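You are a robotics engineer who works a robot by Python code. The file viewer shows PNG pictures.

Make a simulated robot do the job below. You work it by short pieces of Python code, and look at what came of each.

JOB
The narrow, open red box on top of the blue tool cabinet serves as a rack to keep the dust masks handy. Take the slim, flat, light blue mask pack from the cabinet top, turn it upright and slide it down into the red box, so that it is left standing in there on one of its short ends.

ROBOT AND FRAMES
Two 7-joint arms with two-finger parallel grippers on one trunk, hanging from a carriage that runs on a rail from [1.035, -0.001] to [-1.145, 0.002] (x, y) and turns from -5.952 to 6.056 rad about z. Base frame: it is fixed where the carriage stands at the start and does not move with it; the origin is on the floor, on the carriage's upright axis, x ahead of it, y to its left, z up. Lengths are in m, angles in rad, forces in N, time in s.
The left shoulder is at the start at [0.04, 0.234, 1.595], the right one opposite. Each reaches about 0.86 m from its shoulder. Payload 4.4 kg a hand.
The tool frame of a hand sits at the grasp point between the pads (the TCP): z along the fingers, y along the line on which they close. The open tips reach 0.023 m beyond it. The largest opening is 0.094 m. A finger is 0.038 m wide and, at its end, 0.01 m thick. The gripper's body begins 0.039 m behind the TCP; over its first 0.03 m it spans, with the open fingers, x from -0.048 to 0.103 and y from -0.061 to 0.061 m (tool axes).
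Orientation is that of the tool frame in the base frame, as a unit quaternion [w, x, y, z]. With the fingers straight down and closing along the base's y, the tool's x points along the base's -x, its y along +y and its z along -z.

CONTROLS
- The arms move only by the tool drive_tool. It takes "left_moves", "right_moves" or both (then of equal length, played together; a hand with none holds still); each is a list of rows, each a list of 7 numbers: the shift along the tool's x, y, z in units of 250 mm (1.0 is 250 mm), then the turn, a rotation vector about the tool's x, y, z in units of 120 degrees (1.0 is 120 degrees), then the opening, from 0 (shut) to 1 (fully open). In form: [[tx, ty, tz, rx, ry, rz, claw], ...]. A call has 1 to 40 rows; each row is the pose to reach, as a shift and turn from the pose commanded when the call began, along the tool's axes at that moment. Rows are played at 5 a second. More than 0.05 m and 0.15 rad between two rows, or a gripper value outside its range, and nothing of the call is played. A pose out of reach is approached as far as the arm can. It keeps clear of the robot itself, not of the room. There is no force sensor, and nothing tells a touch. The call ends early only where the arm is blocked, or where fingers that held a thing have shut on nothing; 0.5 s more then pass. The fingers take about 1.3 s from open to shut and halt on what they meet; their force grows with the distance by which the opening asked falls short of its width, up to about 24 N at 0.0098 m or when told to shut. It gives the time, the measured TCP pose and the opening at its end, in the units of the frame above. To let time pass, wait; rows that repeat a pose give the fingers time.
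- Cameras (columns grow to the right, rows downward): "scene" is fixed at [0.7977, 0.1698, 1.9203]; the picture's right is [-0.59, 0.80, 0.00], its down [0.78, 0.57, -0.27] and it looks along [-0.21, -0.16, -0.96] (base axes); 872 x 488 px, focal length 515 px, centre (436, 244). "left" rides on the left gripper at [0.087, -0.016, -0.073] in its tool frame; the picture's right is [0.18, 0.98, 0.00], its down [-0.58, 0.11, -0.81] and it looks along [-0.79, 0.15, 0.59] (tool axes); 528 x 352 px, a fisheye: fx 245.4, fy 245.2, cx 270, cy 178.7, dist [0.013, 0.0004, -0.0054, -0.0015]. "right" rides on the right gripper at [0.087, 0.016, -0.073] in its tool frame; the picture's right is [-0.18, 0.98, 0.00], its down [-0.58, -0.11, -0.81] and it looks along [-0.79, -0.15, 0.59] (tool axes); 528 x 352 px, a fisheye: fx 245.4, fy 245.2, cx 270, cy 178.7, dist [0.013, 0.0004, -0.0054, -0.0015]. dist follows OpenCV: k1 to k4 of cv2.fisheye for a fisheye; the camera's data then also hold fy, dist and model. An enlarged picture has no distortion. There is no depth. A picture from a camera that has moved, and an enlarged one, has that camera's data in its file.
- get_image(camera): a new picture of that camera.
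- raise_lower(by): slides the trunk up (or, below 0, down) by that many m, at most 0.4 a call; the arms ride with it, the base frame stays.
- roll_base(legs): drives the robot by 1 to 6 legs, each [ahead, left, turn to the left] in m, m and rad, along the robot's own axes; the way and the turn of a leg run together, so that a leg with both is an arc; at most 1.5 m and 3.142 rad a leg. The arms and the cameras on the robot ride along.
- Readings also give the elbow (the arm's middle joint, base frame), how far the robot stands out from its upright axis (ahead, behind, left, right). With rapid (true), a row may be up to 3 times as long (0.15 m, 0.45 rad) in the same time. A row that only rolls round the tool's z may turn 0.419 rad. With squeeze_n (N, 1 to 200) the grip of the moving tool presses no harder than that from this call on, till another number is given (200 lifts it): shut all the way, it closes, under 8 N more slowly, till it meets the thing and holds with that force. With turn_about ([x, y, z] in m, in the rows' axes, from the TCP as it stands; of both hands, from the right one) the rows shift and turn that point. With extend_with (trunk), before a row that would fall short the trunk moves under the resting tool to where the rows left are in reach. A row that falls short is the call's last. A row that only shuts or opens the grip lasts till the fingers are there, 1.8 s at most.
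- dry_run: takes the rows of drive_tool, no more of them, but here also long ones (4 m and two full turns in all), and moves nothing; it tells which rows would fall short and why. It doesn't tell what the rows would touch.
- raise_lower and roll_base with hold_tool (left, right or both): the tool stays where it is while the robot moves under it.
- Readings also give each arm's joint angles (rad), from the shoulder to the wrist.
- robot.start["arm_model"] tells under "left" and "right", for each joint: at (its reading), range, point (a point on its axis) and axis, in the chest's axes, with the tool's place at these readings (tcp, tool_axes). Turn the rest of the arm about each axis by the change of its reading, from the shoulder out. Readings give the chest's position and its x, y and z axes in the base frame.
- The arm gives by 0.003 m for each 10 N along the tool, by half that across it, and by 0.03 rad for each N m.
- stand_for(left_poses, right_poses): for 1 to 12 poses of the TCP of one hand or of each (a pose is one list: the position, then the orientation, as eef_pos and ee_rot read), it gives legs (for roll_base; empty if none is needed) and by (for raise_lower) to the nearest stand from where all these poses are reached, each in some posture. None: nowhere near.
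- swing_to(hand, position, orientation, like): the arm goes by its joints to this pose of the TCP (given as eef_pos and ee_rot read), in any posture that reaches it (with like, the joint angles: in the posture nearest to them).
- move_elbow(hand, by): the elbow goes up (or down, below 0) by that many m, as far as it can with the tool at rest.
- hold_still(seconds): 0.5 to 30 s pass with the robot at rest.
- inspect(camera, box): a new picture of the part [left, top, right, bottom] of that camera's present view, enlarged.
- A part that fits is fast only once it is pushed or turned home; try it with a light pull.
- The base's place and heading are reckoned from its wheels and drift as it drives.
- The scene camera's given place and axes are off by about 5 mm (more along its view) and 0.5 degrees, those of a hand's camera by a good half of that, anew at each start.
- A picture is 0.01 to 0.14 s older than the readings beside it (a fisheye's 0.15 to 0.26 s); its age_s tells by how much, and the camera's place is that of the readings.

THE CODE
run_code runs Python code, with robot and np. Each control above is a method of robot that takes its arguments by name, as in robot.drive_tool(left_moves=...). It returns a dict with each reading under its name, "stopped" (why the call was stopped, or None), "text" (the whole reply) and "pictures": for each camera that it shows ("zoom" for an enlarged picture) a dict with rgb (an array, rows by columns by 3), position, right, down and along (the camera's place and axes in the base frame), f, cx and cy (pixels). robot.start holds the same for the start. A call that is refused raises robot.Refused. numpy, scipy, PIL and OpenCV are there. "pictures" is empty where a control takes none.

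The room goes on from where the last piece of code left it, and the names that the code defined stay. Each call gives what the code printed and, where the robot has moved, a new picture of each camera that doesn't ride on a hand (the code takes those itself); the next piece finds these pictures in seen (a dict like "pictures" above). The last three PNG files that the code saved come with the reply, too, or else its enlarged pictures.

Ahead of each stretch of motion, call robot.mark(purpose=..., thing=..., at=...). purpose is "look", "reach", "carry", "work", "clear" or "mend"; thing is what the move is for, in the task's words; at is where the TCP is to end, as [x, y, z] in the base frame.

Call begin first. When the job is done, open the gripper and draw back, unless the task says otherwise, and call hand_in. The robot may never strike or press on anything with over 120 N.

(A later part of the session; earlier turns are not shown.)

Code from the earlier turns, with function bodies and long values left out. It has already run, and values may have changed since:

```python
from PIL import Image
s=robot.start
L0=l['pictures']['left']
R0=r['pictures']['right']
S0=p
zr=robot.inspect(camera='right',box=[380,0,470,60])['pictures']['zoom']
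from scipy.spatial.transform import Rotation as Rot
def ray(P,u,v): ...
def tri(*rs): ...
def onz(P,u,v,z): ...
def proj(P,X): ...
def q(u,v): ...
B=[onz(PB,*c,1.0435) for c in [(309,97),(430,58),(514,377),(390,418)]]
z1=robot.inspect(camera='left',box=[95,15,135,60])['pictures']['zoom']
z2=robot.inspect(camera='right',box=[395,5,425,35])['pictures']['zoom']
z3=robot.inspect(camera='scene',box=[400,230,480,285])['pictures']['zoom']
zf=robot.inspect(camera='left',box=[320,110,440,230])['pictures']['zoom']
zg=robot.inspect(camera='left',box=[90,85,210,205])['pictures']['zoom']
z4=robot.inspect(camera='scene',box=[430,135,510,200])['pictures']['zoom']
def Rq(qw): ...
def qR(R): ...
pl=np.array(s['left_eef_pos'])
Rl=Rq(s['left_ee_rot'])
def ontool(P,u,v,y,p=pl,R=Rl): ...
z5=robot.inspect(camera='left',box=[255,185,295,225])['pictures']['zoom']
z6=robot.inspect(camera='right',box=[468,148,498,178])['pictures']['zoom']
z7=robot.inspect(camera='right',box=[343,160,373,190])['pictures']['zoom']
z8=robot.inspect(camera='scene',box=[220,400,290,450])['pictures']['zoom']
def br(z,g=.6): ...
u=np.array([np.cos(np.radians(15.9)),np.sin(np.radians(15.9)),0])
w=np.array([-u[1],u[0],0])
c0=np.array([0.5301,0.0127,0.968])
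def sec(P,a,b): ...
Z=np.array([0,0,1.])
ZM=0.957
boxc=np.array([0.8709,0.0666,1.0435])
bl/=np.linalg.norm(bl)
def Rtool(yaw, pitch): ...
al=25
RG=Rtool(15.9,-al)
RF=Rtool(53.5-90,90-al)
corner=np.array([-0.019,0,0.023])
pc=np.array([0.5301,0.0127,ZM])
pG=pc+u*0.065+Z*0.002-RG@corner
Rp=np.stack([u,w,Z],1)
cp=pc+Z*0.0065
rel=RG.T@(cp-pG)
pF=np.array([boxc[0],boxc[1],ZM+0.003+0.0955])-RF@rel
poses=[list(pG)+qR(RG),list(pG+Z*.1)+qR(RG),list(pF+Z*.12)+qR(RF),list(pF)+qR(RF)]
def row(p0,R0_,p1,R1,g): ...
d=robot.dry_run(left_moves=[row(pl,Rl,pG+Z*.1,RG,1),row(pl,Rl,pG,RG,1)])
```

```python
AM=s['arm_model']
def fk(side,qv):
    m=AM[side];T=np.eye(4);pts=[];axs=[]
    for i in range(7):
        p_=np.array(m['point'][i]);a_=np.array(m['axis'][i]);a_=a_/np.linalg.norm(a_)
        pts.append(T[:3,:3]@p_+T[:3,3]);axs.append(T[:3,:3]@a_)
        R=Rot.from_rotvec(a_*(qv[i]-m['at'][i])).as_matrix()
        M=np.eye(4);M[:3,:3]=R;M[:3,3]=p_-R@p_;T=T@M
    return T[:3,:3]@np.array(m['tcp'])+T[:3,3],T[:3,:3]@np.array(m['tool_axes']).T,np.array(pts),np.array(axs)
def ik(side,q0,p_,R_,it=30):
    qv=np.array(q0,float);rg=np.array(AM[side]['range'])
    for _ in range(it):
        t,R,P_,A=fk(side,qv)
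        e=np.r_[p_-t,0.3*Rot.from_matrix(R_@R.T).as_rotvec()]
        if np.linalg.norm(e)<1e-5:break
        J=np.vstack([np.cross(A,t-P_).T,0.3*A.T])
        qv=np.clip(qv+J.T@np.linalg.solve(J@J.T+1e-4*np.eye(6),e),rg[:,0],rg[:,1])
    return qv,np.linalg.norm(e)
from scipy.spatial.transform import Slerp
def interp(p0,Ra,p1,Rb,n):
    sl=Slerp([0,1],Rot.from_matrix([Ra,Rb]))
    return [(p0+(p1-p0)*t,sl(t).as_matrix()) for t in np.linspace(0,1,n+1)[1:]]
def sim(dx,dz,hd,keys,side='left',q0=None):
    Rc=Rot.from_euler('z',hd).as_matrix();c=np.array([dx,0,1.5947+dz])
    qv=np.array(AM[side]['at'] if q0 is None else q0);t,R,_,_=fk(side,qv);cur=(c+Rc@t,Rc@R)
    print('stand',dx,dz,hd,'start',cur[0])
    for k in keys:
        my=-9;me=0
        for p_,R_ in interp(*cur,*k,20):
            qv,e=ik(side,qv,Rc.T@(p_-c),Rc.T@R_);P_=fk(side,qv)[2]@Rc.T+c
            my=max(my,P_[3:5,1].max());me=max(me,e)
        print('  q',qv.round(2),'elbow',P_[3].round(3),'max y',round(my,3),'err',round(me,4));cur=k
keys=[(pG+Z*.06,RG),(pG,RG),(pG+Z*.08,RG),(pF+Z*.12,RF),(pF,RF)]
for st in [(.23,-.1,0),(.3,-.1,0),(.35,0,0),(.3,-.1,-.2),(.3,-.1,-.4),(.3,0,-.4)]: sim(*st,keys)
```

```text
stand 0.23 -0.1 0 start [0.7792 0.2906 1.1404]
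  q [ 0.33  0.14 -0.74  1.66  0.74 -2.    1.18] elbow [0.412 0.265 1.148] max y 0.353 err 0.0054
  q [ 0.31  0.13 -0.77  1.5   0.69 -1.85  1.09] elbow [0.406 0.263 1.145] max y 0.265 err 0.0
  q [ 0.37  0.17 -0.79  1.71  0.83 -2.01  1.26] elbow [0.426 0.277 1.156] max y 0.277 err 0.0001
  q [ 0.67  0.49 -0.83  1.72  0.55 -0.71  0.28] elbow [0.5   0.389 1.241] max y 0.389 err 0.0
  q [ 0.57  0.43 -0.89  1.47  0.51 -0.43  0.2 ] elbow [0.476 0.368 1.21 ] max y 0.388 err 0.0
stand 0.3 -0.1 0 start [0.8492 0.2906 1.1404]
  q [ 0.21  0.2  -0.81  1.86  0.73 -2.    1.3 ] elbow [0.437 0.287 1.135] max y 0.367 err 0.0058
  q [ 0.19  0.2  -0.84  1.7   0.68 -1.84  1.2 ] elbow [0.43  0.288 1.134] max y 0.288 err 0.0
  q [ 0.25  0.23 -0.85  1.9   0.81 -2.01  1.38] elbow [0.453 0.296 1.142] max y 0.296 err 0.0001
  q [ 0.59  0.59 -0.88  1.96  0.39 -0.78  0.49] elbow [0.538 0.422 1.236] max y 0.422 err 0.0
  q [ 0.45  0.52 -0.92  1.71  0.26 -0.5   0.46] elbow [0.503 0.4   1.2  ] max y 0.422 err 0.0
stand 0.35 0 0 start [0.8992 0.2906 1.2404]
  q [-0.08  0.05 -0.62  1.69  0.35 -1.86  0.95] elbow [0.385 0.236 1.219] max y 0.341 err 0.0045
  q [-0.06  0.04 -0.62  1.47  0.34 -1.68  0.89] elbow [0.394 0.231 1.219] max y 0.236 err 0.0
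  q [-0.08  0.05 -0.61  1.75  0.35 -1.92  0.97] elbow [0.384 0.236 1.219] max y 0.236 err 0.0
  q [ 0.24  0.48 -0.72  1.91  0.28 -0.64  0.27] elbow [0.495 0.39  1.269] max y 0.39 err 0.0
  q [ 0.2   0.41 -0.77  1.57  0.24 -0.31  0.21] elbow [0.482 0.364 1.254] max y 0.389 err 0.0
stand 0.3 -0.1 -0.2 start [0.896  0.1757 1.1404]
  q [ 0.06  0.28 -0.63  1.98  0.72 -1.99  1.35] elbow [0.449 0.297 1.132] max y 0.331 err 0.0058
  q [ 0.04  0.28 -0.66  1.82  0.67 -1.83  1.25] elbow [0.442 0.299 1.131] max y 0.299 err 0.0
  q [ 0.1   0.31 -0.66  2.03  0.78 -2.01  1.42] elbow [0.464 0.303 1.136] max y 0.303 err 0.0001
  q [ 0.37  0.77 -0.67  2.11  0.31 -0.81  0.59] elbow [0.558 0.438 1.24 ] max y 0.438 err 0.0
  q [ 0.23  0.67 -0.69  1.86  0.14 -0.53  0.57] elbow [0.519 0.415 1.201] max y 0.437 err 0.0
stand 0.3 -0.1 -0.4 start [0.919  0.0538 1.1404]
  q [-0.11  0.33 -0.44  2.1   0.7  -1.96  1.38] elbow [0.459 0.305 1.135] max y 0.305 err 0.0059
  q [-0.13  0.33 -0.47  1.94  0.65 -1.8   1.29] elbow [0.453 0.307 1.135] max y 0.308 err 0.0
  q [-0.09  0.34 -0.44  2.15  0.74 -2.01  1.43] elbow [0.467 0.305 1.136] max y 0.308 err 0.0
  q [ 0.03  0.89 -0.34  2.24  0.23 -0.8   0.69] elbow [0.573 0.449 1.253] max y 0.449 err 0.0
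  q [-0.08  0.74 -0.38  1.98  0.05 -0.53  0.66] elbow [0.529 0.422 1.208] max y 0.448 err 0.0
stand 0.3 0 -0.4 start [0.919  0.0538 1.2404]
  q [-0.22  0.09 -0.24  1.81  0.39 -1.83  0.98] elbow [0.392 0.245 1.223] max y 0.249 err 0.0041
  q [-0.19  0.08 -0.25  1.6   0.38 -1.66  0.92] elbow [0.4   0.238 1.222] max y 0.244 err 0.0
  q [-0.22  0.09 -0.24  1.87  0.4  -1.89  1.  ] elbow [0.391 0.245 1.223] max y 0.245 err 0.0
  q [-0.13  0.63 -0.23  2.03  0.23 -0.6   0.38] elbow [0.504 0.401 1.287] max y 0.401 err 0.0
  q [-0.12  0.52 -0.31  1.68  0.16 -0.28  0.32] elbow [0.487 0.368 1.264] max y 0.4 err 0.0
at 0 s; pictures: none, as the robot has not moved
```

```python
for al in (25,35):
    RG=Rtool(15.9,-al);RF=Rtool(53.5-90,90-al)
    pG=pc+u*0.065+Z*0.002-RG@corner
    rel=RG.T@(cp-pG)
    pF=np.array([boxc[0],boxc[1],ZM+0.003+0.0955])-RF@rel
    keys=[(pG+Z*.06,RG),(pG,RG),(pG+Z*.08,RG),(pF+Z*.11,RF),(pF,RF),(pF-RF[:,2]*.08+Z*.04,RF)]
    print('ALPHA',al)
    for st in [(.3,-.15,0),(.35,-.15,0),(.4,-.1,0),(.4,-.15,0),(.45,-.1,0)]: sim(*st,keys,'right')
Image.fromarray(br(robot.inspect(camera='scene',box=[0,220,330,488])['pictures']['zoom'],.8)).save('a.png')
Image.fromarray(R0['rgb']).resize((1056,704),Image.LANCZOS).save('b.png')
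Image.fromarray(L0['rgb']).resize((1056,704),Image.LANCZOS).save('c.png')
```

```text
ALPHA 25
stand 0.3 -0.15 0 start [ 0.8868 -0.2129  1.1264]
  q [ 0.59  0.15 -1.23  1.79  1.04 -2.01  1.2 ] elbow [ 0.558 -0.261  1.14 ] max y -0.162 err 0.0
  q [ 0.56  0.15 -1.29  1.65  0.97 -1.88  1.09] elbow [ 0.546 -0.262  1.131] max y -0.162 err 0.0
  q [ 0.65  0.16 -1.25  1.83  1.12 -2.01  1.26] elbow [ 0.573 -0.264  1.151] max y -0.162 err 0.0
  q [ 1.37 -0.15 -1.78  1.37  0.46 -2.01  2.07] elbow [ 0.697 -0.148  1.366] max y -0.048 err 0.0009
  q [ 1.2  -0.21 -1.9   1.15  0.37 -1.86  2.15] elbow [ 0.672 -0.128  1.304] max y -0.037 err 0.0
  q [ 1.41 -0.31 -1.98  1.34  0.69 -2.01  2.3 ] elbow [ 0.681 -0.092  1.378] max y 0.007 err 0.002
stand 0.35 -0.15 0 start [ 0.9368 -0.2129  1.1264]
  q [ 0.54  0.17 -1.29  1.91  1.03 -2.01  1.31] elbow [ 0.589 -0.267  1.127] max y -0.163 err 0.0
  q [ 0.5   0.18 -1.35  1.77  0.94 -1.88  1.2 ] elbow [ 0.576 -0.271  1.12 ] max y -0.163 err 0.0
  q [ 0.59  0.17 -1.31  1.95  1.1  -2.01  1.37] elbow [ 0.605 -0.267  1.138] max y -0.163 err 0.0
  q [ 1.55 -0.2  -1.99  1.52  0.79 -2.01  2.36] elbow [ 0.75  -0.13   1.423] max y -0.031 err 0.0002
  q [ 1.35 -0.26 -2.14  1.33  0.69 -1.89  2.42] elbow [ 0.732 -0.111  1.351] max y -0.02 err 0.0
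  q [ 1.53 -0.38 -2.1   1.47  0.94 -2.01  2.53] elbow [ 0.726 -0.069  1.415] max y 0.027 err 0.0001
stand 0.4 -0.1 0 start [ 0.9868 -0.2129  1.1764]
  q [ 0.36  0.17 -1.3   1.89  0.82 -1.98  1.24] elbow [ 0.579 -0.268  1.147] max y -0.164 err 0.0
  q [ 0.34  0.17 -1.34  1.73  0.76 -1.83  1.14] elbow [ 0.57  -0.27   1.144] max y -0.165 err 0.0
  q [ 0.39  0.17 -1.31  1.94  0.87 -2.01  1.3 ] elbow [ 0.589 -0.268  1.151] max y -0.163 err 0.0
  q [ 1.52 -0.28 -2.12  1.58  0.89 -2.01  2.56] elbow [ 0.791 -0.106  1.459] max y -0.012 err 0.0003
  q [ 1.3  -0.34 -2.29  1.34  0.78 -1.88  2.59] elbow [ 0.767 -0.087  1.383] max y -0.002 err 0.0
  q [ 1.43 -0.4  -2.19  1.49  0.97 -2.01  2.67] elbow [ 0.769 -0.065  1.431] max y 0.027 err 0.0247
stand 0.4 -0.15 0 start [ 0.9868 -0.2129  1.1264]
  q [ 0.48  0.17 -1.35  2.    0.99 -2.01  1.41] elbow [ 0.618 -0.268  1.115] max y -0.162 err 0.0
  q [ 0.45  0.19 -1.41  1.86  0.9  -1.87  1.3 ] elbow [ 0.606 -0.276  1.11 ] max y -0.163 err 0.0
  q [ 0.53  0.17 -1.38  2.04  1.06 -2.01  1.48] elbow [ 0.635 -0.267  1.125] max y -0.16 err 0.0
  q [ 1.65 -0.27 -2.08  1.65  1.   -2.01  2.57] elbow [ 0.793 -0.107  1.457] max y -0.012 err 0.0
  q [ 1.44 -0.34 -2.26  1.46  0.89 -1.9   2.62] elbow [ 0.78  -0.087  1.38 ] max y -0.0 err 0.0
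  q [ 1.58 -0.4  -2.14  1.58  1.09 -2.01  2.69] elbow [ 0.775 -0.064  1.432] max y 0.029 err 0.0257
stand 0.45 -0.1 0 start [ 1.0368 -0.2129  1.1764]
  q [ 0.28  0.18 -1.36  1.97  0.76 -1.98  1.31] elbow [ 0.6   -0.271  1.137] max y -0.165 err 0.0
  q [ 0.27  0.19 -1.4   1.8   0.71 -1.83  1.22] elbow [ 0.594 -0.275  1.136] max y -0.165 err 0.0
  q [ 0.32  0.18 -1.38  2.02  0.82 -2.01  1.38] elbow [ 0.614 -0.269  1.142] max y -0.163 err 0.0
  q [ 1.59 -0.36 -2.19  1.69  1.07 -2.01  2.75] elbow [ 0.832 -0.078  1.482] max y 0.01 err 0.0001
  q [ 1.33 -0.4  -2.35  1.45  0.91 -1.92  2.75] elbow [ 0.811 -0.068  1.394] max y 0.017 err 0.0001
  q [ 1.45 -0.4  -2.22  1.59  1.09 -2.01  2.83] elbow [ 0.82  -0.065  1.436] max y 0.023 err 0.0597
ALPHA 35
stand 0.3 -0.15 0 start [ 0.8868 -0.2129  1.1264]
  q [ 0.66  0.13 -1.26  1.67  1.24 -2.01  1.21] elbow [ 0.577 -0.254  1.153] max y -0.156 err 0.0
  q [ 0.62  0.12 -1.32  1.52  1.16 -1.9   1.08] elbow [ 0.565 -0.25   1.144] max y -0.156 err 0.0
  q [ 0.7   0.14 -1.28  1.71  1.31 -2.01  1.26] elbow [ 0.588 -0.257  1.164] max y -0.156 err 0.0
  q [ 1.29 -0.11 -1.6   1.39  0.44 -2.01  1.97] elbow [ 0.694 -0.162  1.343] max y -0.06 err 0.0002
  q [ 1.14 -0.15 -1.71  1.21  0.35 -1.84  2.04] elbow [ 0.671 -0.149  1.289] max y -0.054 err 0.0
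  q [ 1.36 -0.23 -1.78  1.4   0.66 -2.01  2.2 ] elbow [ 0.689 -0.12   1.365] max y -0.017 err 0.0021
stand 0.35 -0.15 0 start [ 0.9368 -0.2129  1.1264]
  q [ 0.58  0.15 -1.3   1.8   1.22 -2.01  1.31] elbow [ 0.604 -0.26   1.137] max y -0.158 err 0.0
  q [ 0.55  0.15 -1.35  1.65  1.13 -1.9   1.19] elbow [ 0.592 -0.26   1.129] max y -0.158 err 0.0
  q [ 0.63  0.15 -1.31  1.84  1.28 -2.01  1.37] elbow [ 0.617 -0.261  1.146] max y -0.158 err 0.0
  q [ 1.47 -0.13 -1.82  1.55  0.76 -2.01  2.26] elbow [ 0.755 -0.157  1.399] max y -0.053 err 0.0002
  q [ 1.3  -0.17 -1.96  1.39  0.65 -1.87  2.32] elbow [ 0.737 -0.142  1.335] max y -0.045 err 0.0
  q [ 1.48 -0.27 -1.92  1.53  0.9  -2.01  2.43] elbow [ 0.741 -0.106  1.404] max y -0.003 err 0.0002
stand 0.4 -0.1 0 start [ 0.9868 -0.2129  1.1764]
  q [ 0.4   0.15 -1.29  1.79  1.02 -2.    1.25] elbow [ 0.594 -0.259  1.153] max y -0.157 err 0.0
  q [ 0.38  0.14 -1.34  1.62  0.95 -1.87  1.12] elbow [ 0.586 -0.257  1.149] max y -0.157 err 0.0
  q [ 0.44  0.15 -1.31  1.83  1.08 -2.01  1.31] elbow [ 0.607 -0.261  1.159] max y -0.157 err 0.0
  q [ 1.43 -0.17 -1.95  1.63  0.83 -2.01  2.46] elbow [ 0.799 -0.141  1.434] max y -0.04 err 0.0001
  q [ 1.26 -0.23 -2.1   1.42  0.71 -1.86  2.49] elbow [ 0.776 -0.124  1.369] max y -0.031 err 0.0
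  q [ 1.42 -0.33 -2.03  1.58  0.94 -2.01  2.6 ] elbow [ 0.779 -0.086  1.43 ] max y 0.012 err 0.0001
stand 0.4 -0.15 0 start [ 0.9868 -0.2129  1.1264]
  q [ 0.51  0.16 -1.34  1.9   1.18 -2.01  1.41] elbow [ 0.63  -0.262  1.122] max y -0.157 err 0.0
  q [ 0.48  0.17 -1.4   1.76  1.09 -1.89  1.28] elbow [ 0.619 -0.266  1.116] max y -0.158 err 0.0
  q [ 0.56  0.15 -1.35  1.95  1.24 -2.01  1.47] elbow [ 0.643 -0.262  1.13 ] max y -0.156 err 0.0
  q [ 1.57 -0.17 -1.92  1.69  0.96 -2.01  2.48] elbow [ 0.804 -0.141  1.434] max y -0.038 err 0.0
  q [ 1.39 -0.23 -2.09  1.53  0.84 -1.88  2.53] elbow [ 0.79  -0.124  1.365] max y -0.029 err 0.0
  q [ 1.56 -0.33 -1.99  1.65  1.07 -2.01  2.62] elbow [ 0.784 -0.085  1.429] max y 0.015 err 0.0
stand 0.45 -0.1 0 start [ 1.0368 -0.2129  1.1764]
  q [ 0.33  0.16 -1.35  1.87  0.97 -1.99  1.33] elbow [ 0.618 -0.263  1.142] max y -0.159 err 0.0
  q [ 0.31  0.16 -1.39  1.71  0.9  -1.85  1.21] elbow [ 0.611 -0.264  1.14 ] max y -0.159 err 0.0
  q [ 0.36  0.16 -1.36  1.92  1.02 -2.01  1.39] elbow [ 0.629 -0.263  1.147] max y -0.157 err 0.0
  q [ 1.51 -0.24 -2.03  1.74  1.   -2.01  2.66] elbow [ 0.845 -0.117  1.46 ] max y -0.02 err 0.0
  q [ 1.32 -0.3  -2.21  1.53  0.87 -1.87  2.68] elbow [ 0.825 -0.1    1.391] max y -0.011 err 0.0
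  q [ 1.47 -0.4  -2.09  1.67  1.09 -2.01  2.78] elbow [ 0.821 -0.063  1.447] max y 0.03 err 0.0036
at 0 s; pictures: a.png, b.png, c.png
```

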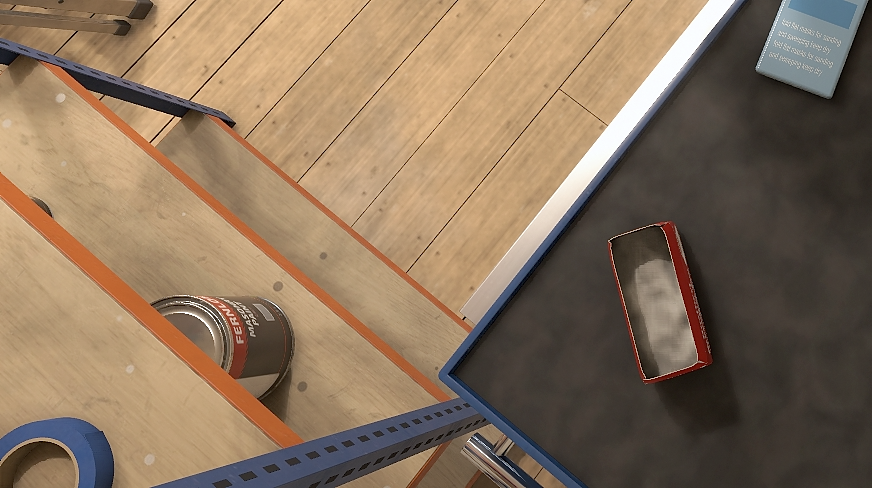

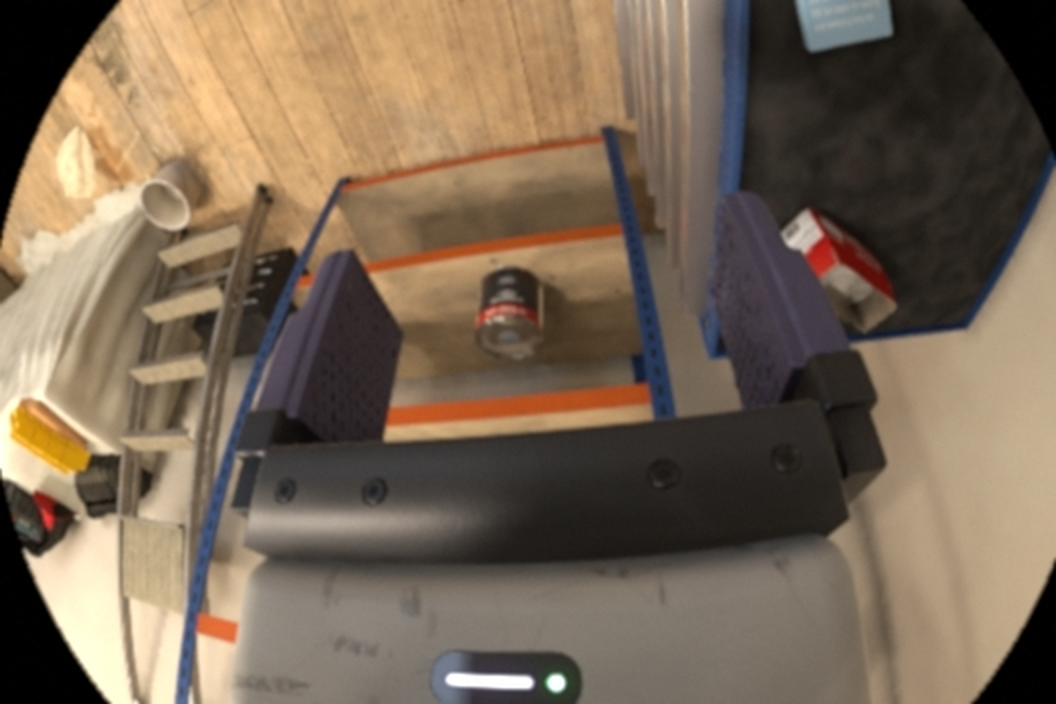

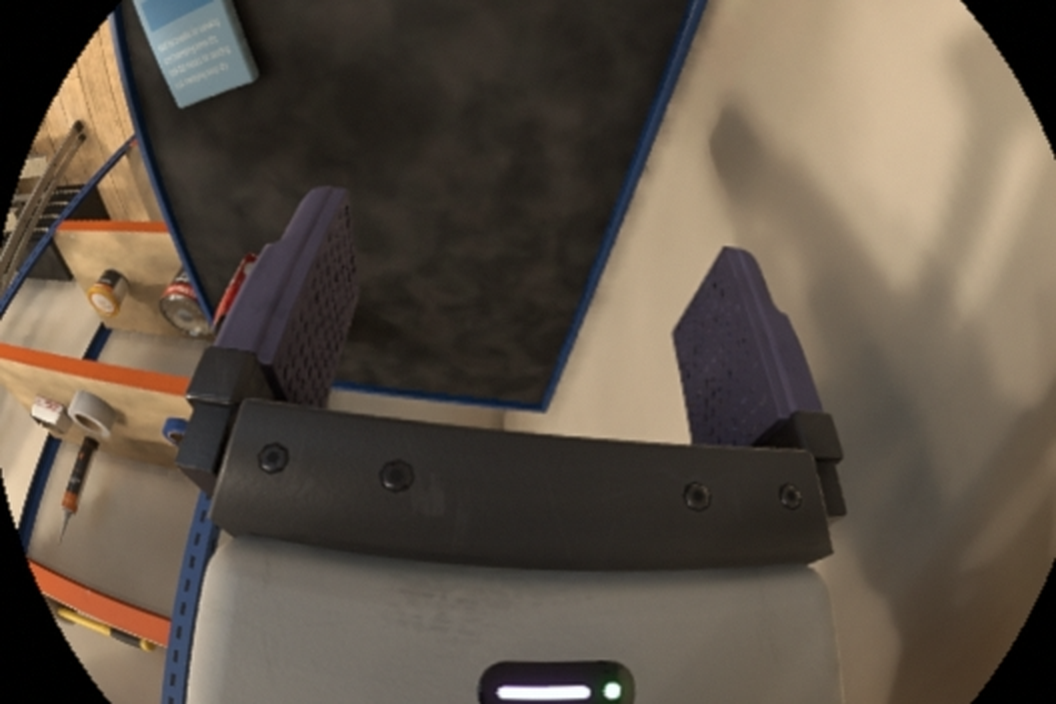

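```python
def tri2(*rs):
    return tri(*[(np.array([o[0],o[1],0]),np.array([d[0],d[1],0])/np.hypot(d[0],d[1])) for o,d in rs])
print('post',tri2(ray(R0,665/2,410/2),ray(L0,195/2,560/2)),tri2(ray(R0,665/2,410/2),ray(S0,180,475)))
print('post foot',onz(R0,608/2,128/2,0))
for zt in (.72,.76,.8,.85):
    b_=onz(S0,610,128,zt);o,d=ray(S0,653,60);t=np.hypot(*(b_-o)[:2])/np.hypot(*d[:2])
    print(zt,'kettle',b_,o+t*d,'table corner',onz(S0,430,98,zt),'wall',onz(S0,870,5,zt))
z9=robot.inspect(camera='right',box=[420,150,520,290])['pictures']['zoom']
z10=robot.inspect(camera='scene',box=[560,0,872,330])['pictures']['zoom']
Image.fromarray(z9['rgb']).save('a.png');Image.fromarray(z10['rgb']).save('b.png')
for al in (25,35):
    RG=Rtool(15.9,-al);RF=Rtool(53.5-90,90-al)
    pG=pc+u*0.06+Z*0.002-RG@corner
    rel=RG.T@(cp-pG)
    pF=np.array([boxc[0],boxc[1],ZM+0.003+0.0955])-RF@rel
    keys=[(pG+Z*.06,RG),(pG,RG),(pG+Z*.08,RG),(pF+Z*.11,RF),(pF,RF),(pF-RF[:,2]*.08,RF)]
    print('ALPHA',al)
    for st in [(.1,-.18,0),(.15,-.12,0),(.2,-.07,0),(.25,0,0)]: sim(*st,keys,'left')
```

```text
post (array([ 1.1981, -0.1218,  0.    ]), [0.0, 0.0]) (array([ 1.2094, -0.1206,  0.    ]), [0.0, 0.0])
post foot [ 1.2097 -0.1229  0.    ]
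0.72 kettle [0.0142 0.149  0.72  ] [0.0144 0.1444 1.0031] table corner [ 0.2198 -0.2762  0.72  ] wall [-0.7378  0.5323  0.72  ]
0.76 kettle [0.0403 0.1497 0.76  ] [0.0405 0.1452 1.0337] table corner [ 0.2391 -0.2613  0.76  ] wall [-0.6867  0.5202  0.76  ]
0.8 kettle [0.0664 0.1504 0.8   ] [0.0666 0.1461 1.0643] table corner [ 0.2584 -0.2465  0.8   ] wall [-0.6355  0.5081  0.8   ]
0.85 kettle [0.0991 0.1512 0.85  ] [0.0992 0.1471 1.1025] table corner [ 0.2824 -0.2279  0.85  ] wall [-0.5715  0.493   0.85  ]
ALPHA 25
stand 0.1 -0.18 0 start [0.6492 0.2906 1.0604]
  q [ 0.71  0.11 -0.79  1.36  0.98 -2.01  1.17] elbow [0.4   0.255 1.144] max y 0.349 err 0.0057
  q [ 0.67  0.1  -0.83  1.23  0.92 -1.88  1.07] elbow [0.391 0.249 1.135] max y 0.255 err 0.0
  q [ 0.75  0.14 -0.83  1.4   1.06 -2.01  1.23] elbow [0.411 0.265 1.156] max y 0.265 err 0.0001
  q [ 0.99  0.32 -0.83  1.22  0.91 -0.66 -0.06] elbow [0.455 0.331 1.233] max y 0.333 err 0.0
  q [ 0.9   0.27 -0.89  1.01  1.04 -0.44 -0.28] elbow [0.44  0.31  1.201] max y 0.33 err 0.0
  q [ 0.77  0.46 -0.81  1.42  0.86 -0.59 -0.04] elbow [0.396 0.38  1.182] max y 0.38 err 0.0
stand 0.15 -0.12 0 start [0.6992 0.2906 1.1204]
  q [ 0.5   0.08 -0.7   1.44  0.77 -2.    1.1 ] elbow [0.39  0.244 1.156] max y 0.342 err 0.0051
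  q [ 0.48  0.07 -0.73  1.28  0.73 -1.85  1.01] elbow [0.384 0.24  1.153] max y 0.244 err 0.0
  q [ 0.54  0.12 -0.75  1.49  0.87 -2.01  1.17] elbow [0.402 0.258 1.165] max y 0.258 err 0.0002
  q [ 0.81  0.37 -0.81  1.39  0.76 -0.64  0.03] elbow [0.464 0.348 1.243] max y 0.348 err 0.0
  q [ 0.75  0.32 -0.91  1.14  0.88 -0.37 -0.15] elbow [0.452 0.329 1.222] max y 0.347 err 0.0
  q [ 0.6   0.49 -0.78  1.51  0.73 -0.52  0.01] elbow [0.401 0.39  1.206] max y 0.39 err 0.0
stand 0.2 -0.07 0 start [0.7492 0.2906 1.1704]
  q [ 0.31  0.04 -0.62  1.5   0.58 -1.98  1.01] elbow [0.378 0.232 1.175] max y 0.336 err 0.0046
  q [ 0.31  0.03 -0.65  1.31  0.55 -1.81  0.93] elbow [0.377 0.227 1.175] max y 0.232 err 0.0
  q [ 0.34  0.07 -0.66  1.55  0.65 -2.01  1.07] elbow [0.387 0.241 1.179] max y 0.241 err 0.0005
  q [ 0.63  0.38 -0.75  1.52  0.63 -0.62  0.06] elbow [0.467 0.355 1.25 ] max y 0.355 err 0.0
  q [ 0.6   0.34 -0.87  1.24  0.73 -0.33 -0.08] elbow [0.46  0.336 1.237] max y 0.354 err 0.0
  q [ 0.43  0.49 -0.74  1.58  0.63 -0.47  0.02] elbow [0.403 0.392 1.225] max y 0.392 err 0.0
stand 0.25 0 0 start [0.7992 0.2906 1.2404]
  q [ 0.11 -0.05 -0.49  1.44  0.32 -1.88  0.82] elbow [0.36  0.2   1.227] max y 0.323 err 0.0035
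  q [ 0.15 -0.07 -0.49  1.21  0.31 -1.69  0.76] elbow [0.371 0.194 1.23 ] max y 0.199 err 0.0
  q [ 0.11 -0.05 -0.49  1.51  0.32 -1.94  0.84] elbow [0.358 0.2   1.227] max y 0.2 err 0.0
  q [ 0.41  0.34 -0.64  1.55  0.57 -0.56 -0.07] elbow [0.455 0.34  1.274] max y 0.34 err 0.0
  q [ 0.45  0.32 -0.83  1.2   0.74 -0.21 -0.21] elbow [0.466 0.329 1.277] max y 0.34 err 0.0
  q [ 0.25  0.44 -0.67  1.55  0.63 -0.36 -0.14] elbow [0.399 0.378 1.265] max y 0.378 err 0.0
ALPHA 35
stand 0.1 -0.18 0 start [0.6492 0.2906 1.0604]
  q [ 0.78  0.12 -0.83  1.22  1.18 -2.01  1.16] elbow [0.417 0.254 1.162] max y 0.356 err 0.0062
  q [ 0.75  0.09 -0.88  1.06  1.12 -1.89  1.03] elbow [0.411 0.244 1.154] max y 0.254 err 0.0
  q [ 0.81  0.14 -0.87  1.26  1.25 -2.01  1.21] elbow [0.426 0.263 1.172] max y 0.263 err 0.0
  q [ 1.06  0.3  -0.86  1.18  0.92 -0.86 -0.03] elbow [0.468 0.324 1.254] max y 0.326 err 0.0
  q [ 0.95  0.25 -0.89  1.01  0.95 -0.66 -0.18] elbow [0.451 0.305 1.215] max y 0.324 err 0.0
  q [ 0.87  0.45 -0.85  1.4   0.87 -0.81  0.02] elbow [0.419 0.376 1.207] max y 0.376 err 0.0
stand 0.15 -0.12 0 start [0.6992 0.2906 1.1204]
  q [ 0.57  0.1  -0.74  1.31  0.99 -2.01  1.11] elbow [0.413 0.249 1.172] max y 0.351 err 0.0058
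  q [ 0.57  0.07 -0.79  1.12  0.94 -1.87  0.99] elbow [0.41  0.239 1.17 ] max y 0.249 err 0.0
  q [ 0.61  0.13 -0.79  1.36  1.07 -2.01  1.18] elbow [0.422 0.26  1.18 ] max y 0.26 err 0.0001
  q [ 0.87  0.35 -0.82  1.38  0.78 -0.85  0.04] elbow [0.478 0.342 1.259] max y 0.342 err 0.0
  q [ 0.78  0.3  -0.86  1.16  0.81 -0.62 -0.1 ] elbow [0.46  0.322 1.229] max y 0.342 err 0.0
  q [ 0.69  0.48 -0.8   1.53  0.74 -0.77  0.06] elbow [0.424 0.386 1.223] max y 0.386 err 0.0
stand 0.2 -0.07 0 start [0.7492 0.2906 1.1704]
  q [ 0.4   0.07 -0.67  1.37  0.82 -1.99  1.05] elbow [0.407 0.241 1.188] max y 0.347 err 0.0054
  q [ 0.4   0.05 -0.71  1.16  0.78 -1.83  0.93] elbow [0.409 0.232 1.189] max y 0.241 err 0.0
  q [ 0.42  0.1  -0.71  1.43  0.89 -2.01  1.11] elbow [0.415 0.252 1.192] max y 0.252 err 0.0001
  q [ 0.69  0.38 -0.77  1.52  0.66 -0.84  0.08] elbow [0.484 0.353 1.265] max y 0.353 err 0.0
  q [ 0.62  0.32 -0.83  1.27  0.68 -0.58 -0.05] elbow [0.467 0.331 1.242] max y 0.352 err 0.0
  q [ 0.51  0.49 -0.76  1.62  0.63 -0.73  0.07] elbow [0.426 0.391 1.238] max y 0.391 err 0.0
stand 0.25 0 0 start [0.7992 0.2906 1.2404]
  q [ 0.21 -0.01 -0.55  1.32  0.56 -1.92  0.87] elbow [0.395 0.215 1.234] max y 0.335 err 0.0046
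  q [ 0.25 -0.04 -0.56  1.06  0.54 -1.73  0.78] elbow [0.409 0.204 1.24 ] max y 0.214 err 0.0
  q [ 0.21 -0.01 -0.54  1.39  0.57 -1.98  0.91] elbow [0.393 0.216 1.234] max y 0.216 err 0.0
  q [ 0.46  0.33 -0.65  1.58  0.55 -0.8  -0.01] elbow [0.471 0.338 1.282] max y 0.338 err 0.0
  q [ 0.44  0.28 -0.73  1.27  0.62 -0.49 -0.16] elbow [0.465 0.318 1.273] max y 0.337 err 0.0
  q [ 0.29  0.43 -0.64  1.62  0.56 -0.65 -0.06] elbow [0.414 0.372 1.268] max y 0.372 err 0.0
at 0 s; pictures: a.png, b.png
```

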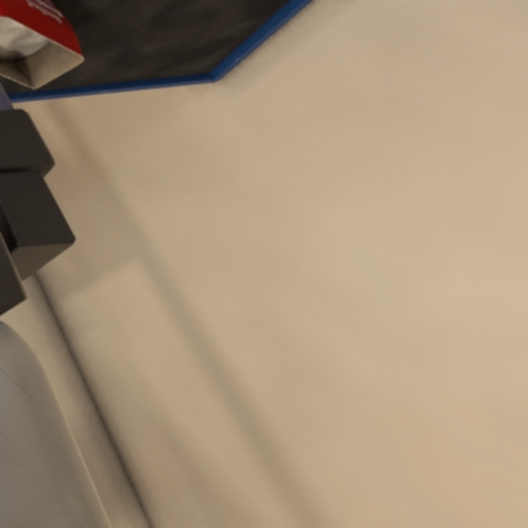

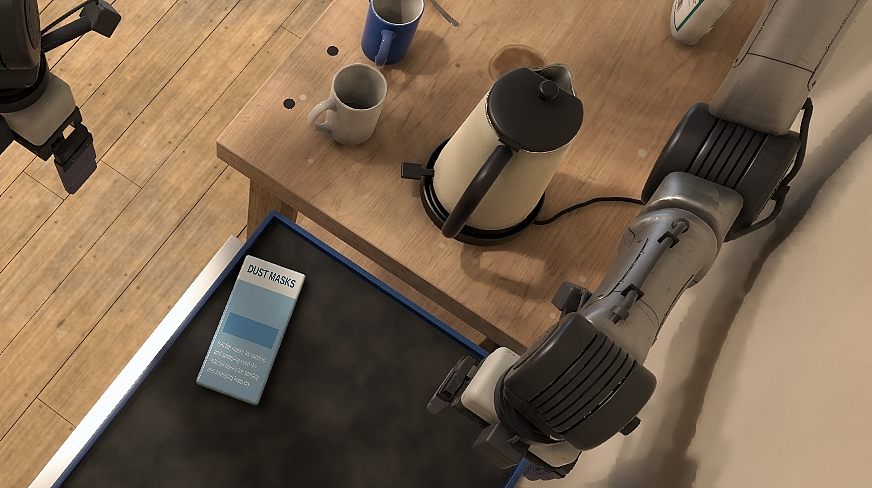

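```python
print('room corner',tri2(ray(z9,38,280),ray(z5,80,300)),tri2(ray(z9,150,525),ray(z5,80,300)))
for al in (20,25):
    RG=Rtool(15.9,al);RF=Rtool(53.5-90,al-90)
    pG=pc-u*(0.0955-0.063)+Z*0.002-RG@np.array([0.019,0,0.023])
    rel=RG.T@(cp-pG)
    pF=np.array([boxc[0],boxc[1],ZM+0.003+0.0955])-RF@rel
    keys=[(pG+Z*.06,RG),(pG,RG),(pG+Z*.08,RG),(pF+Z*.11,RF),(pF,RF),(pF-RF[:,2]*.06+Z*.05,RF)]
    print('ALPHA',al,pG,pF)
    for st in [(.35,-.18,0),(.4,-.15,0),(.45,-.1,0),(.5,-.1,0),(.55,0,0)]: sim(*st,keys,'right')
```

```text
room corner (array([1.6665, 0.4003, 0.    ]), [0.0, 0.0]) (array([1.6655, 0.4002, 0.    ]), [0.0, 0.0])
ALPHA 20 [0.5084 0.0065 0.9871] [0.8899 0.0526 1.078 ]
stand 0.35 -0.18 0 start [ 0.9368 -0.2129  1.0964]
  q [ 0.35  0.26 -1.61  2.39 -0.01 -2.01  1.35] elbow [ 0.514 -0.302  1.066] max y -0.197 err 0.0085
  q [ 0.32  0.32 -1.65  2.25 -0.05 -1.83  1.37] elbow [ 0.502 -0.324  1.068] max y -0.198 err 0.0049
  q [ 0.32  0.23 -1.57  2.43 -0.02 -2.01  1.3 ] elbow [ 0.507 -0.29   1.062] max y -0.188 err 0.0339
  q [ 1.02 -0.09 -0.66  0.75  1.73 -2.01  1.51] elbow [ 0.719 -0.182  1.24 ] max y -0.144 err 0.0268
  q [ 1.1  -0.24 -0.74  0.12  1.59 -1.95  1.  ] elbow [ 0.721 -0.125  1.274] max y -0.108 err 0.0109
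  q [ 1.3  -0.25 -0.81  0.03  1.68 -2.01  0.94] elbow [ 0.74  -0.119  1.339] max y -0.098 err 0.0431
stand 0.4 -0.15 0 start [ 0.9868 -0.2129  1.1264]
  q [ 0.22  0.28 -1.71  2.34 -0.18 -1.98  1.36] elbow [ 0.518 -0.308  1.085] max y -0.203 err 0.0
  q [ 0.21  0.33 -1.73  2.19 -0.19 -1.78  1.4 ] elbow [ 0.512 -0.327  1.088] max y -0.204 err 0.0
  q [ 0.13  0.26 -1.62  2.39 -0.25 -2.01  1.23] elbow [ 0.487 -0.302  1.078] max y -0.197 err 0.0065
  q [ 0.81 -0.06 -0.58  1.05  1.65 -2.01  1.64] elbow [ 0.728 -0.195  1.206] max y -0.149 err 0.0223
  q [ 0.81 -0.1  -0.66  0.69  1.54 -1.93  1.27] elbow [ 0.726 -0.177  1.207] max y -0.141 err 0.0
  q [ 0.96 -0.05 -0.69  0.66  1.67 -2.01  1.33] elbow [ 0.759 -0.196  1.249] max y -0.142 err 0.0004
stand 0.45 -0.1 0 start [ 1.0368 -0.2129  1.1764]
  q [ 0.08  0.32 -1.76  2.21 -0.34 -1.83  1.37] elbow [ 0.513 -0.323  1.13 ] max y -0.216 err 0.0
  q [ 0.08  0.34 -1.76  2.04 -0.33 -1.65  1.44] elbow [ 0.512 -0.331  1.132] max y -0.217 err 0.0
  q [ 0.08  0.31 -1.76  2.26 -0.35 -1.89  1.35] elbow [ 0.513 -0.318  1.129] max y -0.211 err 0.0
  q [ 0.62 -0.05 -0.54  1.21  1.55 -2.01  1.64] elbow [ 0.729 -0.198  1.207] max y -0.149 err 0.0001
  q [ 0.63 -0.08 -0.62  0.84  1.44 -1.91  1.28] elbow [ 0.731 -0.186  1.21 ] max y -0.146 err 0.0
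  q [ 0.74 -0.03 -0.58  0.9   1.54 -2.01  1.39] elbow [ 0.762 -0.207  1.237] max y -0.147 err 0.0001
stand 0.5 -0.1 0 start [ 1.0868 -0.2129  1.1764]
  q [ 0.    0.31 -1.85  2.18 -0.45 -1.85  1.42] elbow [ 0.532 -0.319  1.129] max y -0.213 err 0.0
  q [ 0.01  0.33 -1.84  2.01 -0.43 -1.67  1.49] elbow [ 0.536 -0.326  1.13 ] max y -0.214 err 0.0
  q [-0.    0.29 -1.85  2.23 -0.46 -1.91  1.4 ] elbow [ 0.531 -0.313  1.127] max y -0.209 err 0.0
  q [ 0.49 -0.04 -0.54  1.43  1.54 -2.01  1.75] elbow [ 0.738 -0.204  1.177] max y -0.152 err 0.0006
  q [ 0.47 -0.04 -0.61  1.12  1.42 -1.91  1.41] elbow [ 0.733 -0.203  1.174] max y -0.152 err 0.0
  q [ 0.58  0.01 -0.56  1.19  1.55 -2.01  1.54] elbow [ 0.768 -0.223  1.196] max y -0.156 err 0.0
stand 0.55 0 0 start [ 1.1368 -0.2129  1.2764]
  q [-0.17  0.33 -1.76  1.84 -0.57 -1.52  1.5 ] elbow [ 0.524 -0.326  1.236] max y -0.226 err 0.0
  q [-0.15  0.29 -1.75  1.63 -0.56 -1.37  1.58] elbow [ 0.529 -0.313  1.233] max y -0.221 err 0.0
  q [-0.17  0.33 -1.77  1.91 -0.58 -1.57  1.47] elbow [ 0.521 -0.328  1.237] max y -0.221 err 0.0
  q [ 0.31 -0.04 -0.55  1.37  1.36 -1.96  1.52] elbow [ 0.731 -0.205  1.248] max y -0.153 err 0.0
  q [ 0.38 -0.07 -0.61  0.92  1.27 -1.82  1.15] elbow [ 0.751 -0.19   1.258] max y -0.148 err 0.0
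  q [ 0.43 -0.01 -0.54  1.1   1.35 -1.96  1.31] elbow [ 0.77  -0.214  1.265] max y -0.149 err 0.0
ALPHA 25 [0.5061 0.0059 0.9879] [0.8905 0.0521 1.0805]
stand 0.35 -0.18 0 start [ 0.9368 -0.2129  1.0964]
  q [ 0.32  0.27 -1.65  2.4  -0.14 -2.01  1.32] elbow [ 0.504 -0.306  1.064] max y -0.201 err 0.0013
  q [ 0.3   0.33 -1.69  2.25 -0.18 -1.81  1.37] elbow [ 0.494 -0.328  1.066] max y -0.202 err 0.0
  q [ 0.08  0.24 -1.44  2.44 -0.32 -2.01  1.01] elbow [ 0.425 -0.292  1.045] max y -0.19 err 0.0083
  q [ 1.68 -0.4   2.57  0.86 -1.79 -1.94  0.55] elbow [ 0.742 -0.104  1.427] max y -0.039 err 0.5843
  q [ 1.28 -0.36  2.56  0.27 -1.8  -1.88  0.77] elbow [ 0.724 -0.119  1.286] max y -0.069 err 0.0897
  q [ 1.33 -0.26  2.53  0.1  -1.72 -2.01  0.92] elbow [ 0.74  -0.155  1.303] max y -0.081 err 0.0079
stand 0.4 -0.15 0 start [ 0.9868 -0.2129  1.1264]
  q [ 0.2   0.29 -1.75  2.34 -0.31 -1.95  1.34] elbow [ 0.509 -0.313  1.084] max y -0.207 err 0.0
  q [ 0.19  0.34 -1.76  2.18 -0.31 -1.76  1.41] elbow [ 0.504 -0.33   1.087] max y -0.208 err 0.0
  q [ 0.18  0.27 -1.72  2.39 -0.33 -2.01  1.29] elbow [ 0.501 -0.305  1.081] max y -0.201 err 0.002
  q [ 0.81 -0.05 -0.59  1.1   1.59 -2.01  1.65] elbow [ 0.729 -0.197  1.207] max y -0.15 err 0.0136
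  q [ 0.79 -0.08 -0.67  0.78  1.48 -1.91  1.32] elbow [ 0.722 -0.184  1.202] max y -0.145 err 0.0
  q [ 0.93 -0.04 -0.64  0.78  1.58 -2.01  1.39] elbow [ 0.754 -0.201  1.241] max y -0.146 err 0.0002
stand 0.45 -0.1 0 start [ 1.0368 -0.2129  1.1764]
  q [ 0.05  0.33 -1.78  2.2  -0.46 -1.8   1.37] elbow [ 0.503 -0.327  1.131] max y -0.221 err 0.0
  q [ 0.06  0.35 -1.78  2.03 -0.45 -1.63  1.45] elbow [ 0.504 -0.334  1.133] max y -0.222 err 0.0
  q [ 0.05  0.32 -1.78  2.25 -0.47 -1.86  1.34] elbow [ 0.503 -0.323  1.13 ] max y -0.216 err 0.0
  q [ 0.63 -0.05 -0.56  1.26  1.49 -2.01  1.65] elbow [ 0.731 -0.2    1.208] max y -0.15 err 0.0004
  q [ 0.62 -0.06 -0.63  0.93  1.38 -1.89  1.32] elbow [ 0.727 -0.192  1.206] max y -0.148 err 0.0
  q [ 0.72 -0.02 -0.57  0.99  1.47 -2.01  1.43] elbow [ 0.758 -0.21   1.232] max y -0.149 err 0.0
stand 0.5 -0.1 0 start [ 1.0868 -0.2129  1.1764]
  q [-0.02  0.32 -1.87  2.17 -0.57 -1.83  1.42] elbow [ 0.523 -0.323  1.13 ] max y -0.218 err 0.0
  q [-0.01  0.33 -1.86  1.99 -0.54 -1.66  1.51] elbow [ 0.527 -0.328  1.131] max y -0.219 err 0.0
  q [-0.03  0.3  -1.87  2.22 -0.58 -1.88  1.39] elbow [ 0.521 -0.318  1.129] max y -0.214 err 0.0
  q [ 0.5  -0.03 -0.56  1.48  1.48 -2.01  1.76] elbow [ 0.742 -0.207  1.179] max y -0.153 err 0.0011
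  q [ 0.47 -0.02 -0.63  1.19  1.37 -1.9   1.44] elbow [ 0.732 -0.209  1.173] max y -0.153 err 0.0
  q [ 0.58  0.02 -0.56  1.26  1.49 -2.01  1.57] elbow [ 0.767 -0.225  1.195] max y -0.158 err 0.0
stand 0.55 0 0 start [ 1.1368 -0.2129  1.2764]
  q [-0.19  0.33 -1.77  1.82 -0.69 -1.5   1.53] elbow [ 0.515 -0.328  1.239] max y -0.229 err 0.0
  q [-0.18  0.3  -1.76  1.61 -0.68 -1.36  1.63] elbow [ 0.52  -0.314  1.234] max y -0.223 err 0.0
  q [-0.2   0.34 -1.78  1.88 -0.7  -1.55  1.49] elbow [ 0.512 -0.331  1.24 ] max y -0.224 err 0.0
  q [ 0.3  -0.05 -0.54  1.42  1.27 -1.98  1.53] elbow [ 0.727 -0.201  1.246] max y -0.149 err 0.0
  q [ 0.35 -0.07 -0.59  1.01  1.18 -1.81  1.19] elbow [ 0.741 -0.192  1.253] max y -0.147 err 0.0
  q [ 0.4  -0.01 -0.52  1.19  1.27 -1.97  1.35] elbow [ 0.762 -0.214  1.261] max y -0.149 err 0.0
at 0 s; pictures: none, as the robot has not moved
```

```python
al=22
RG=Rtool(15.9,al);RF=Rtool(53.5-90,al-90)
pG=pc-u*(0.0955-0.063)+Z*0.002-RG@np.array([0.019,0,0.023])
rel=RG.T@(cp-pG)
pF=np.array([boxc[0],boxc[1],ZM+0.003+0.0955])-RF@rel
pr=np.array(s['right_eef_pos']);Rr=Rq(s['right_ee_rot'])
X=np.array([1.,0,0])
for dx in (.52,.57,.62):
    keys=[(pG+Z*.06,RG),(pG,RG),(pG+Z*.08,RG),(pF+Z*.13-X*dx,RF),(pF-X*dx,RF),(pF-RF[:,2]*.07+Z*.04-X*dx,RF)]
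    sim(0,0,0,keys,'right')
    print(robot.dry_run(right_moves=[row(pr,Rr,*k,1) for k in keys])['text'])
rf=robot.inspect(camera='right',box=[330,90,450,210])['pictures']['zoom']
rg=robot.inspect(camera='right',box=[105,112,225,232])['pictures']['zoom']
Image.fromarray(np.hstack([br(rg),br(rf)])).save('a.png')
```

```text
stand 0 0 0 start [ 0.5868 -0.2129  1.2764]
  q [ 0.59  0.14 -1.19  1.21  0.33 -1.08  0.79] elbow [ 0.257 -0.259  1.289] max y -0.189 err 0.0
  q [ 0.57  0.06 -1.21  0.94  0.31 -0.88  0.76] elbow [ 0.252 -0.226  1.284] max y -0.17 err 0.0
  q [ 0.6   0.16 -1.18  1.28  0.34 -1.14  0.79] elbow [ 0.26  -0.267  1.292] max y -0.171 err 0.0
  q [ 0.41 -0.03 -0.57  1.33  1.4  -1.96  1.55] elbow [ 0.212 -0.207  1.262] max y -0.155 err 0.0
  q [ 0.47 -0.09 -0.64  0.79  1.29 -1.79  1.1 ] elbow [ 0.232 -0.183  1.276] max y -0.144 err 0.0
  q [ 0.55 -0.02 -0.58  0.92  1.36 -1.93  1.23] elbow [ 0.257 -0.211  1.289] max y -0.146 err 0.0
every row is in reach
stand 0 0 0 start [ 0.5868 -0.2129  1.2764]
  q [ 0.59  0.14 -1.19  1.21  0.33 -1.08  0.79] elbow [ 0.257 -0.259  1.289] max y -0.189 err 0.0
  q [ 0.57  0.06 -1.21  0.94  0.31 -0.88  0.76] elbow [ 0.252 -0.226  1.284] max y -0.17 err 0.0
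  q [ 0.6   0.16 -1.18  1.28  0.34 -1.14  0.79] elbow [ 0.26  -0.267  1.292] max y -0.171 err 0.0
  q [ 0.29  0.   -0.6   1.52  1.39 -1.94  1.62] elbow [ 0.17  -0.218  1.243] max y -0.161 err 0.0
  q [ 0.32 -0.03 -0.66  1.05  1.29 -1.78  1.21] elbow [ 0.182 -0.205  1.248] max y -0.157 err 0.0
  q [ 0.4   0.03 -0.58  1.18  1.37 -1.92  1.34] elbow [ 0.21  -0.23   1.259] max y -0.159 err 0.0
every row is in reach
stand 0 0 0 start [ 0.5868 -0.2129  1.2764]
  q [ 0.59  0.14 -1.19  1.21  0.33 -1.08  0.79] elbow [ 0.257 -0.259  1.289] max y -0.189 err 0.0
  q [ 0.57  0.06 -1.21  0.94  0.31 -0.88  0.76] elbow [ 0.252 -0.226  1.284] max y -0.17 err 0.0
  q [ 0.6   0.16 -1.18  1.28  0.34 -1.14  0.79] elbow [ 0.26  -0.267  1.292] max y -0.171 err 0.0
  q [ 0.17  0.04 -0.63  1.67  1.37 -1.92  1.67] elbow [ 0.129 -0.229  1.23 ] max y -0.167 err 0.0
  q [ 0.2   0.02 -0.68  1.24  1.27 -1.76  1.28] elbow [ 0.137 -0.221  1.232] max y -0.167 err 0.0
  q [ 0.27  0.07 -0.6   1.37  1.37 -1.9   1.42] elbow [ 0.165 -0.245  1.241] max y -0.169 err 0.0
every row is in reach
at 0 s; pictures: scene, a.png
```

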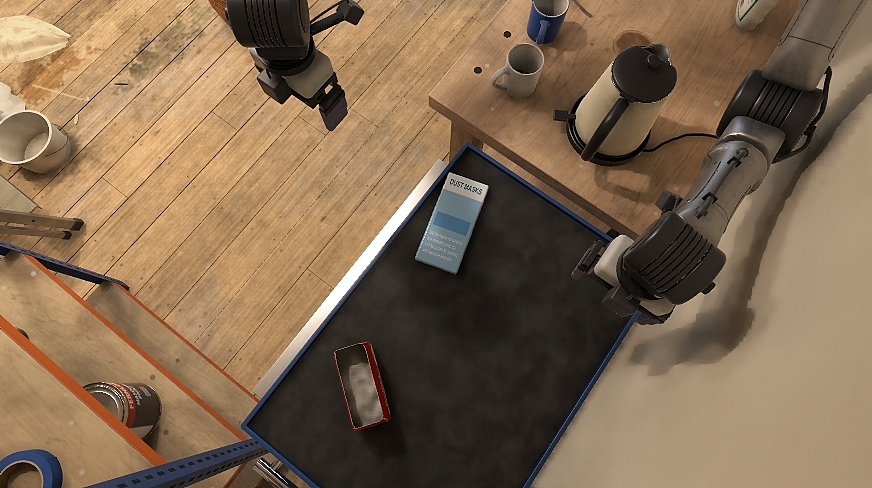

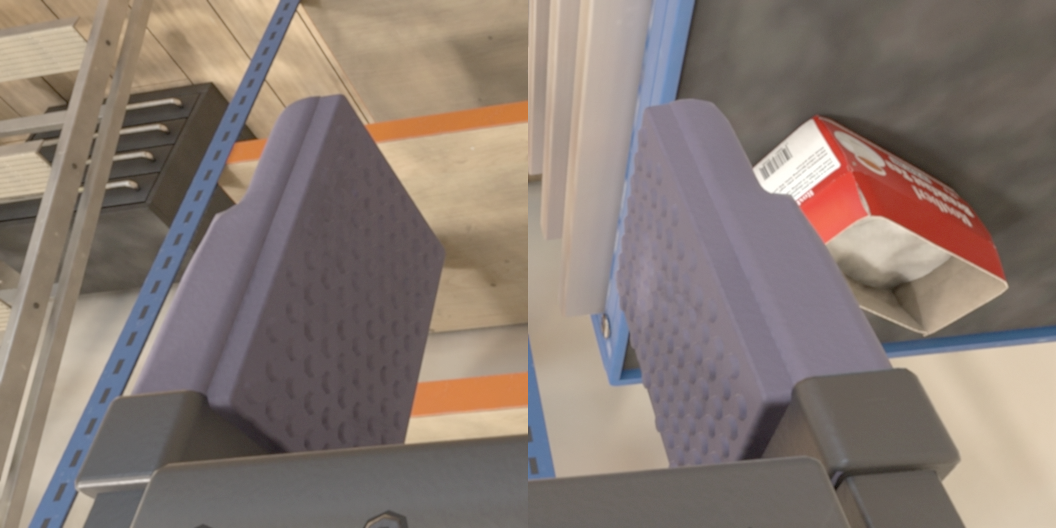

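```python
def bez(P,t):
    P=[np.array(p_) for p_ in P]
    while len(P)>1: P=[a_+(b_-a_)*t for a_,b_ in zip(P,P[1:])]
    return P[0]
def ss(t): t=np.clip(t,0,1);return t*t*(3-2*t)
cmd=[pr.copy(),Rr.copy()]
def mkrows(path):
    prev=cmd;mx=[0,0]
    for p_,R_,g in path:
        mx[0]=max(mx[0],np.linalg.norm(p_-prev[0]));mx[1]=max(mx[1],Rot.from_matrix(prev[1].T@R_).magnitude());prev=(p_,R_)
    print('rows',len(path),'max step',np.round(mx,3))
    return [[float(x) for x in row(cmd[0],cmd[1],p_,R_,g)] for p_,R_,g in path]
def go(path,**kw):
    global last
    last=robot.drive_tool(right_moves=mkrows(path),**kw)
    cmd[0],cmd[1]=path[-1][0].copy(),path[-1][1].copy()
    print(last['text']);print('stopped',last['stopped'],'err',np.array(last['right_eef_pos'])-cmd[0],Rot.from_matrix(Rq(last['right_ee_rot'])@cmd[1].T).as_rotvec())
    return last
pre=pG+Z*0.045
sl=Slerp([0,1],Rot.from_matrix([Rr,RG]))
n=13
path=[(bez([pr,pre+np.array([0.005,-0.015,0.11]),pre],ss(t)),sl(ss(t)).as_matrix(),1.0) for t in np.linspace(0,1,n+1)[1:]]
robot.mark(purpose='reach',thing='light blue mask pack',at=[float(x) for x in pG])
go(path)
R1=robot.get_image(camera='right')['pictures']['right']
Image.fromarray(R1['rgb']).resize((1056,704),Image.LANCZOS).save('a.png')
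```

```text
rows 13 max step [0.043 0.054]
time: 3.0
left_eef_pos: [0.55, 0.291, 1.2398]
left_ee_rot: [0.0, 0.001, 1.0, 0.0]
left_grip_width: 0.094
left_joint angles: [0.504, 0.248, -0.133, 1.538, 0.311, -2.007, 0.133]
left_elbow: [0.2439, 0.3237, 1.2913]
right_eef_pos: [0.5091, 0.0054, 1.0327]
right_ee_rot: [0.187, -0.137, 0.972, 0.026]
right_grip_width: 0.0942
right_joint angles: [0.586, 0.124, -1.201, 1.14, 0.335, -1.031, 0.78]
right_elbow: [0.2583, -0.2538, 1.2904]
right joints allow a turn about the tool's z of: [2.269, -4.712]
trunk travel left (down, up): [-0.732, 0.038]
robot x, y, heading: [0.0007, 0.0009, -0.0]
stands out: [0.597, 0.094, 0.385, 0.333]
chest position: [0.0005, 0.0006, 1.5957]
chest axes: [[1.0, 0.0, 0.0001], [0.0, 1.0, -0.0001], [-0.0001, 0.0001, 1.0]]
stopped None err [ 0.0016 -0.0009  0.0003] [-0.0018  0.0036  0.0024]
at 3 s; pictures: scene, a.png
```

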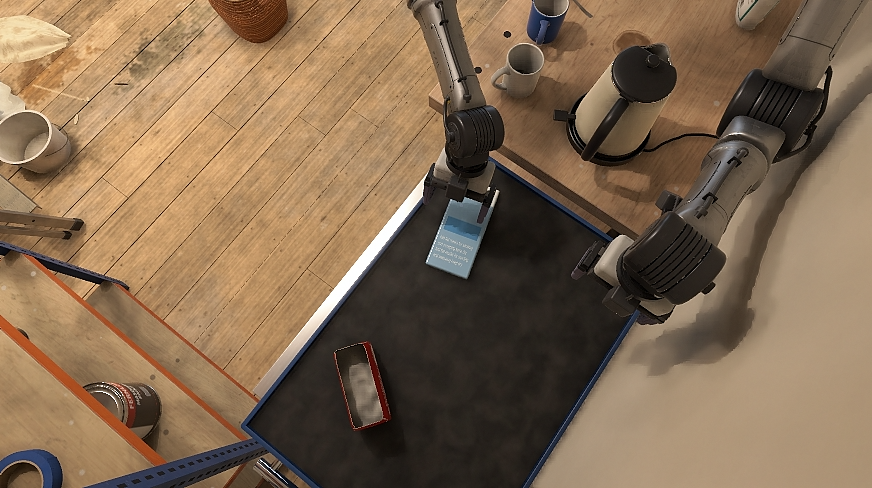

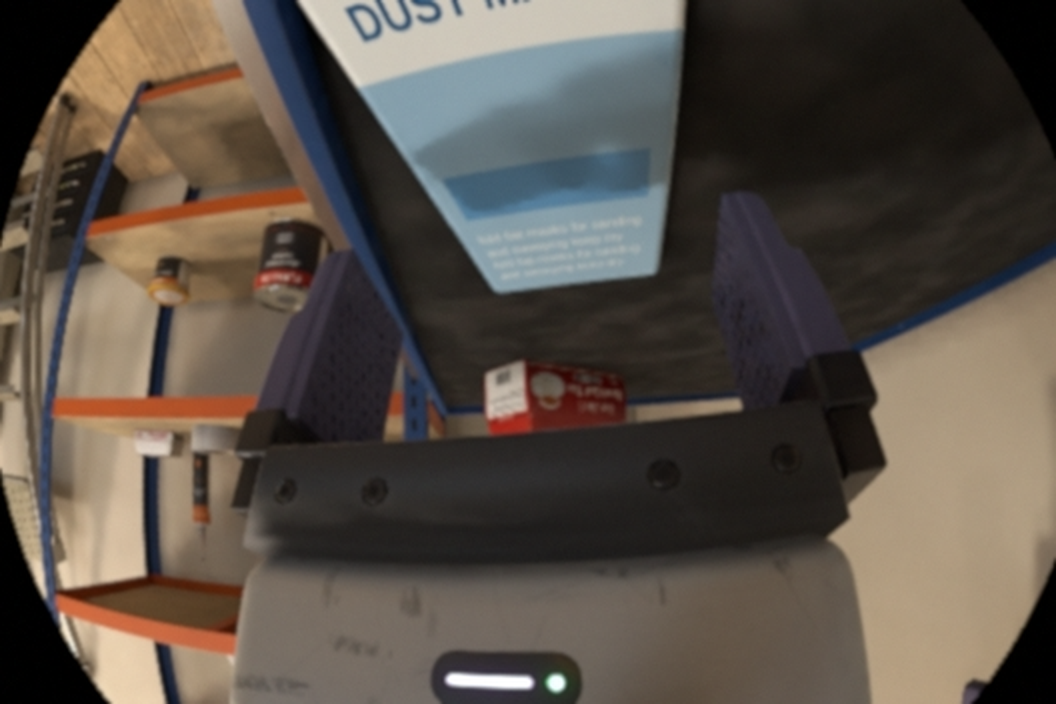

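```python
print(proj(S0,R0['position']),proj(S0,R1['position']),R1['position'])
PA2=robot.inspect(camera='scene',box=[400,160,510,285])['pictures']['zoom']
zl2=robot.inspect(camera='left',box=[20,0,150,90])['pictures']['zoom']
zr2=robot.inspect(camera='right',box=[140,0,360,160])['pictures']['zoom']
Image.fromarray(br(PA2,.8)).save('a.png')
Image.fromarray(br(zl2,.8)).resize((1056,1056),Image.LANCZOS).save('b.png')
Image.fromarray(br(zr2,.8)).resize((1056,1056),Image.LANCZOS).save('c.png')
```

```text
[[345.1738  22.3481]] [[487.3171 143.2297]] [ 0.4    -0.0081  1.0684]
at 3 s; pictures: a.png, b.png, c.png
```

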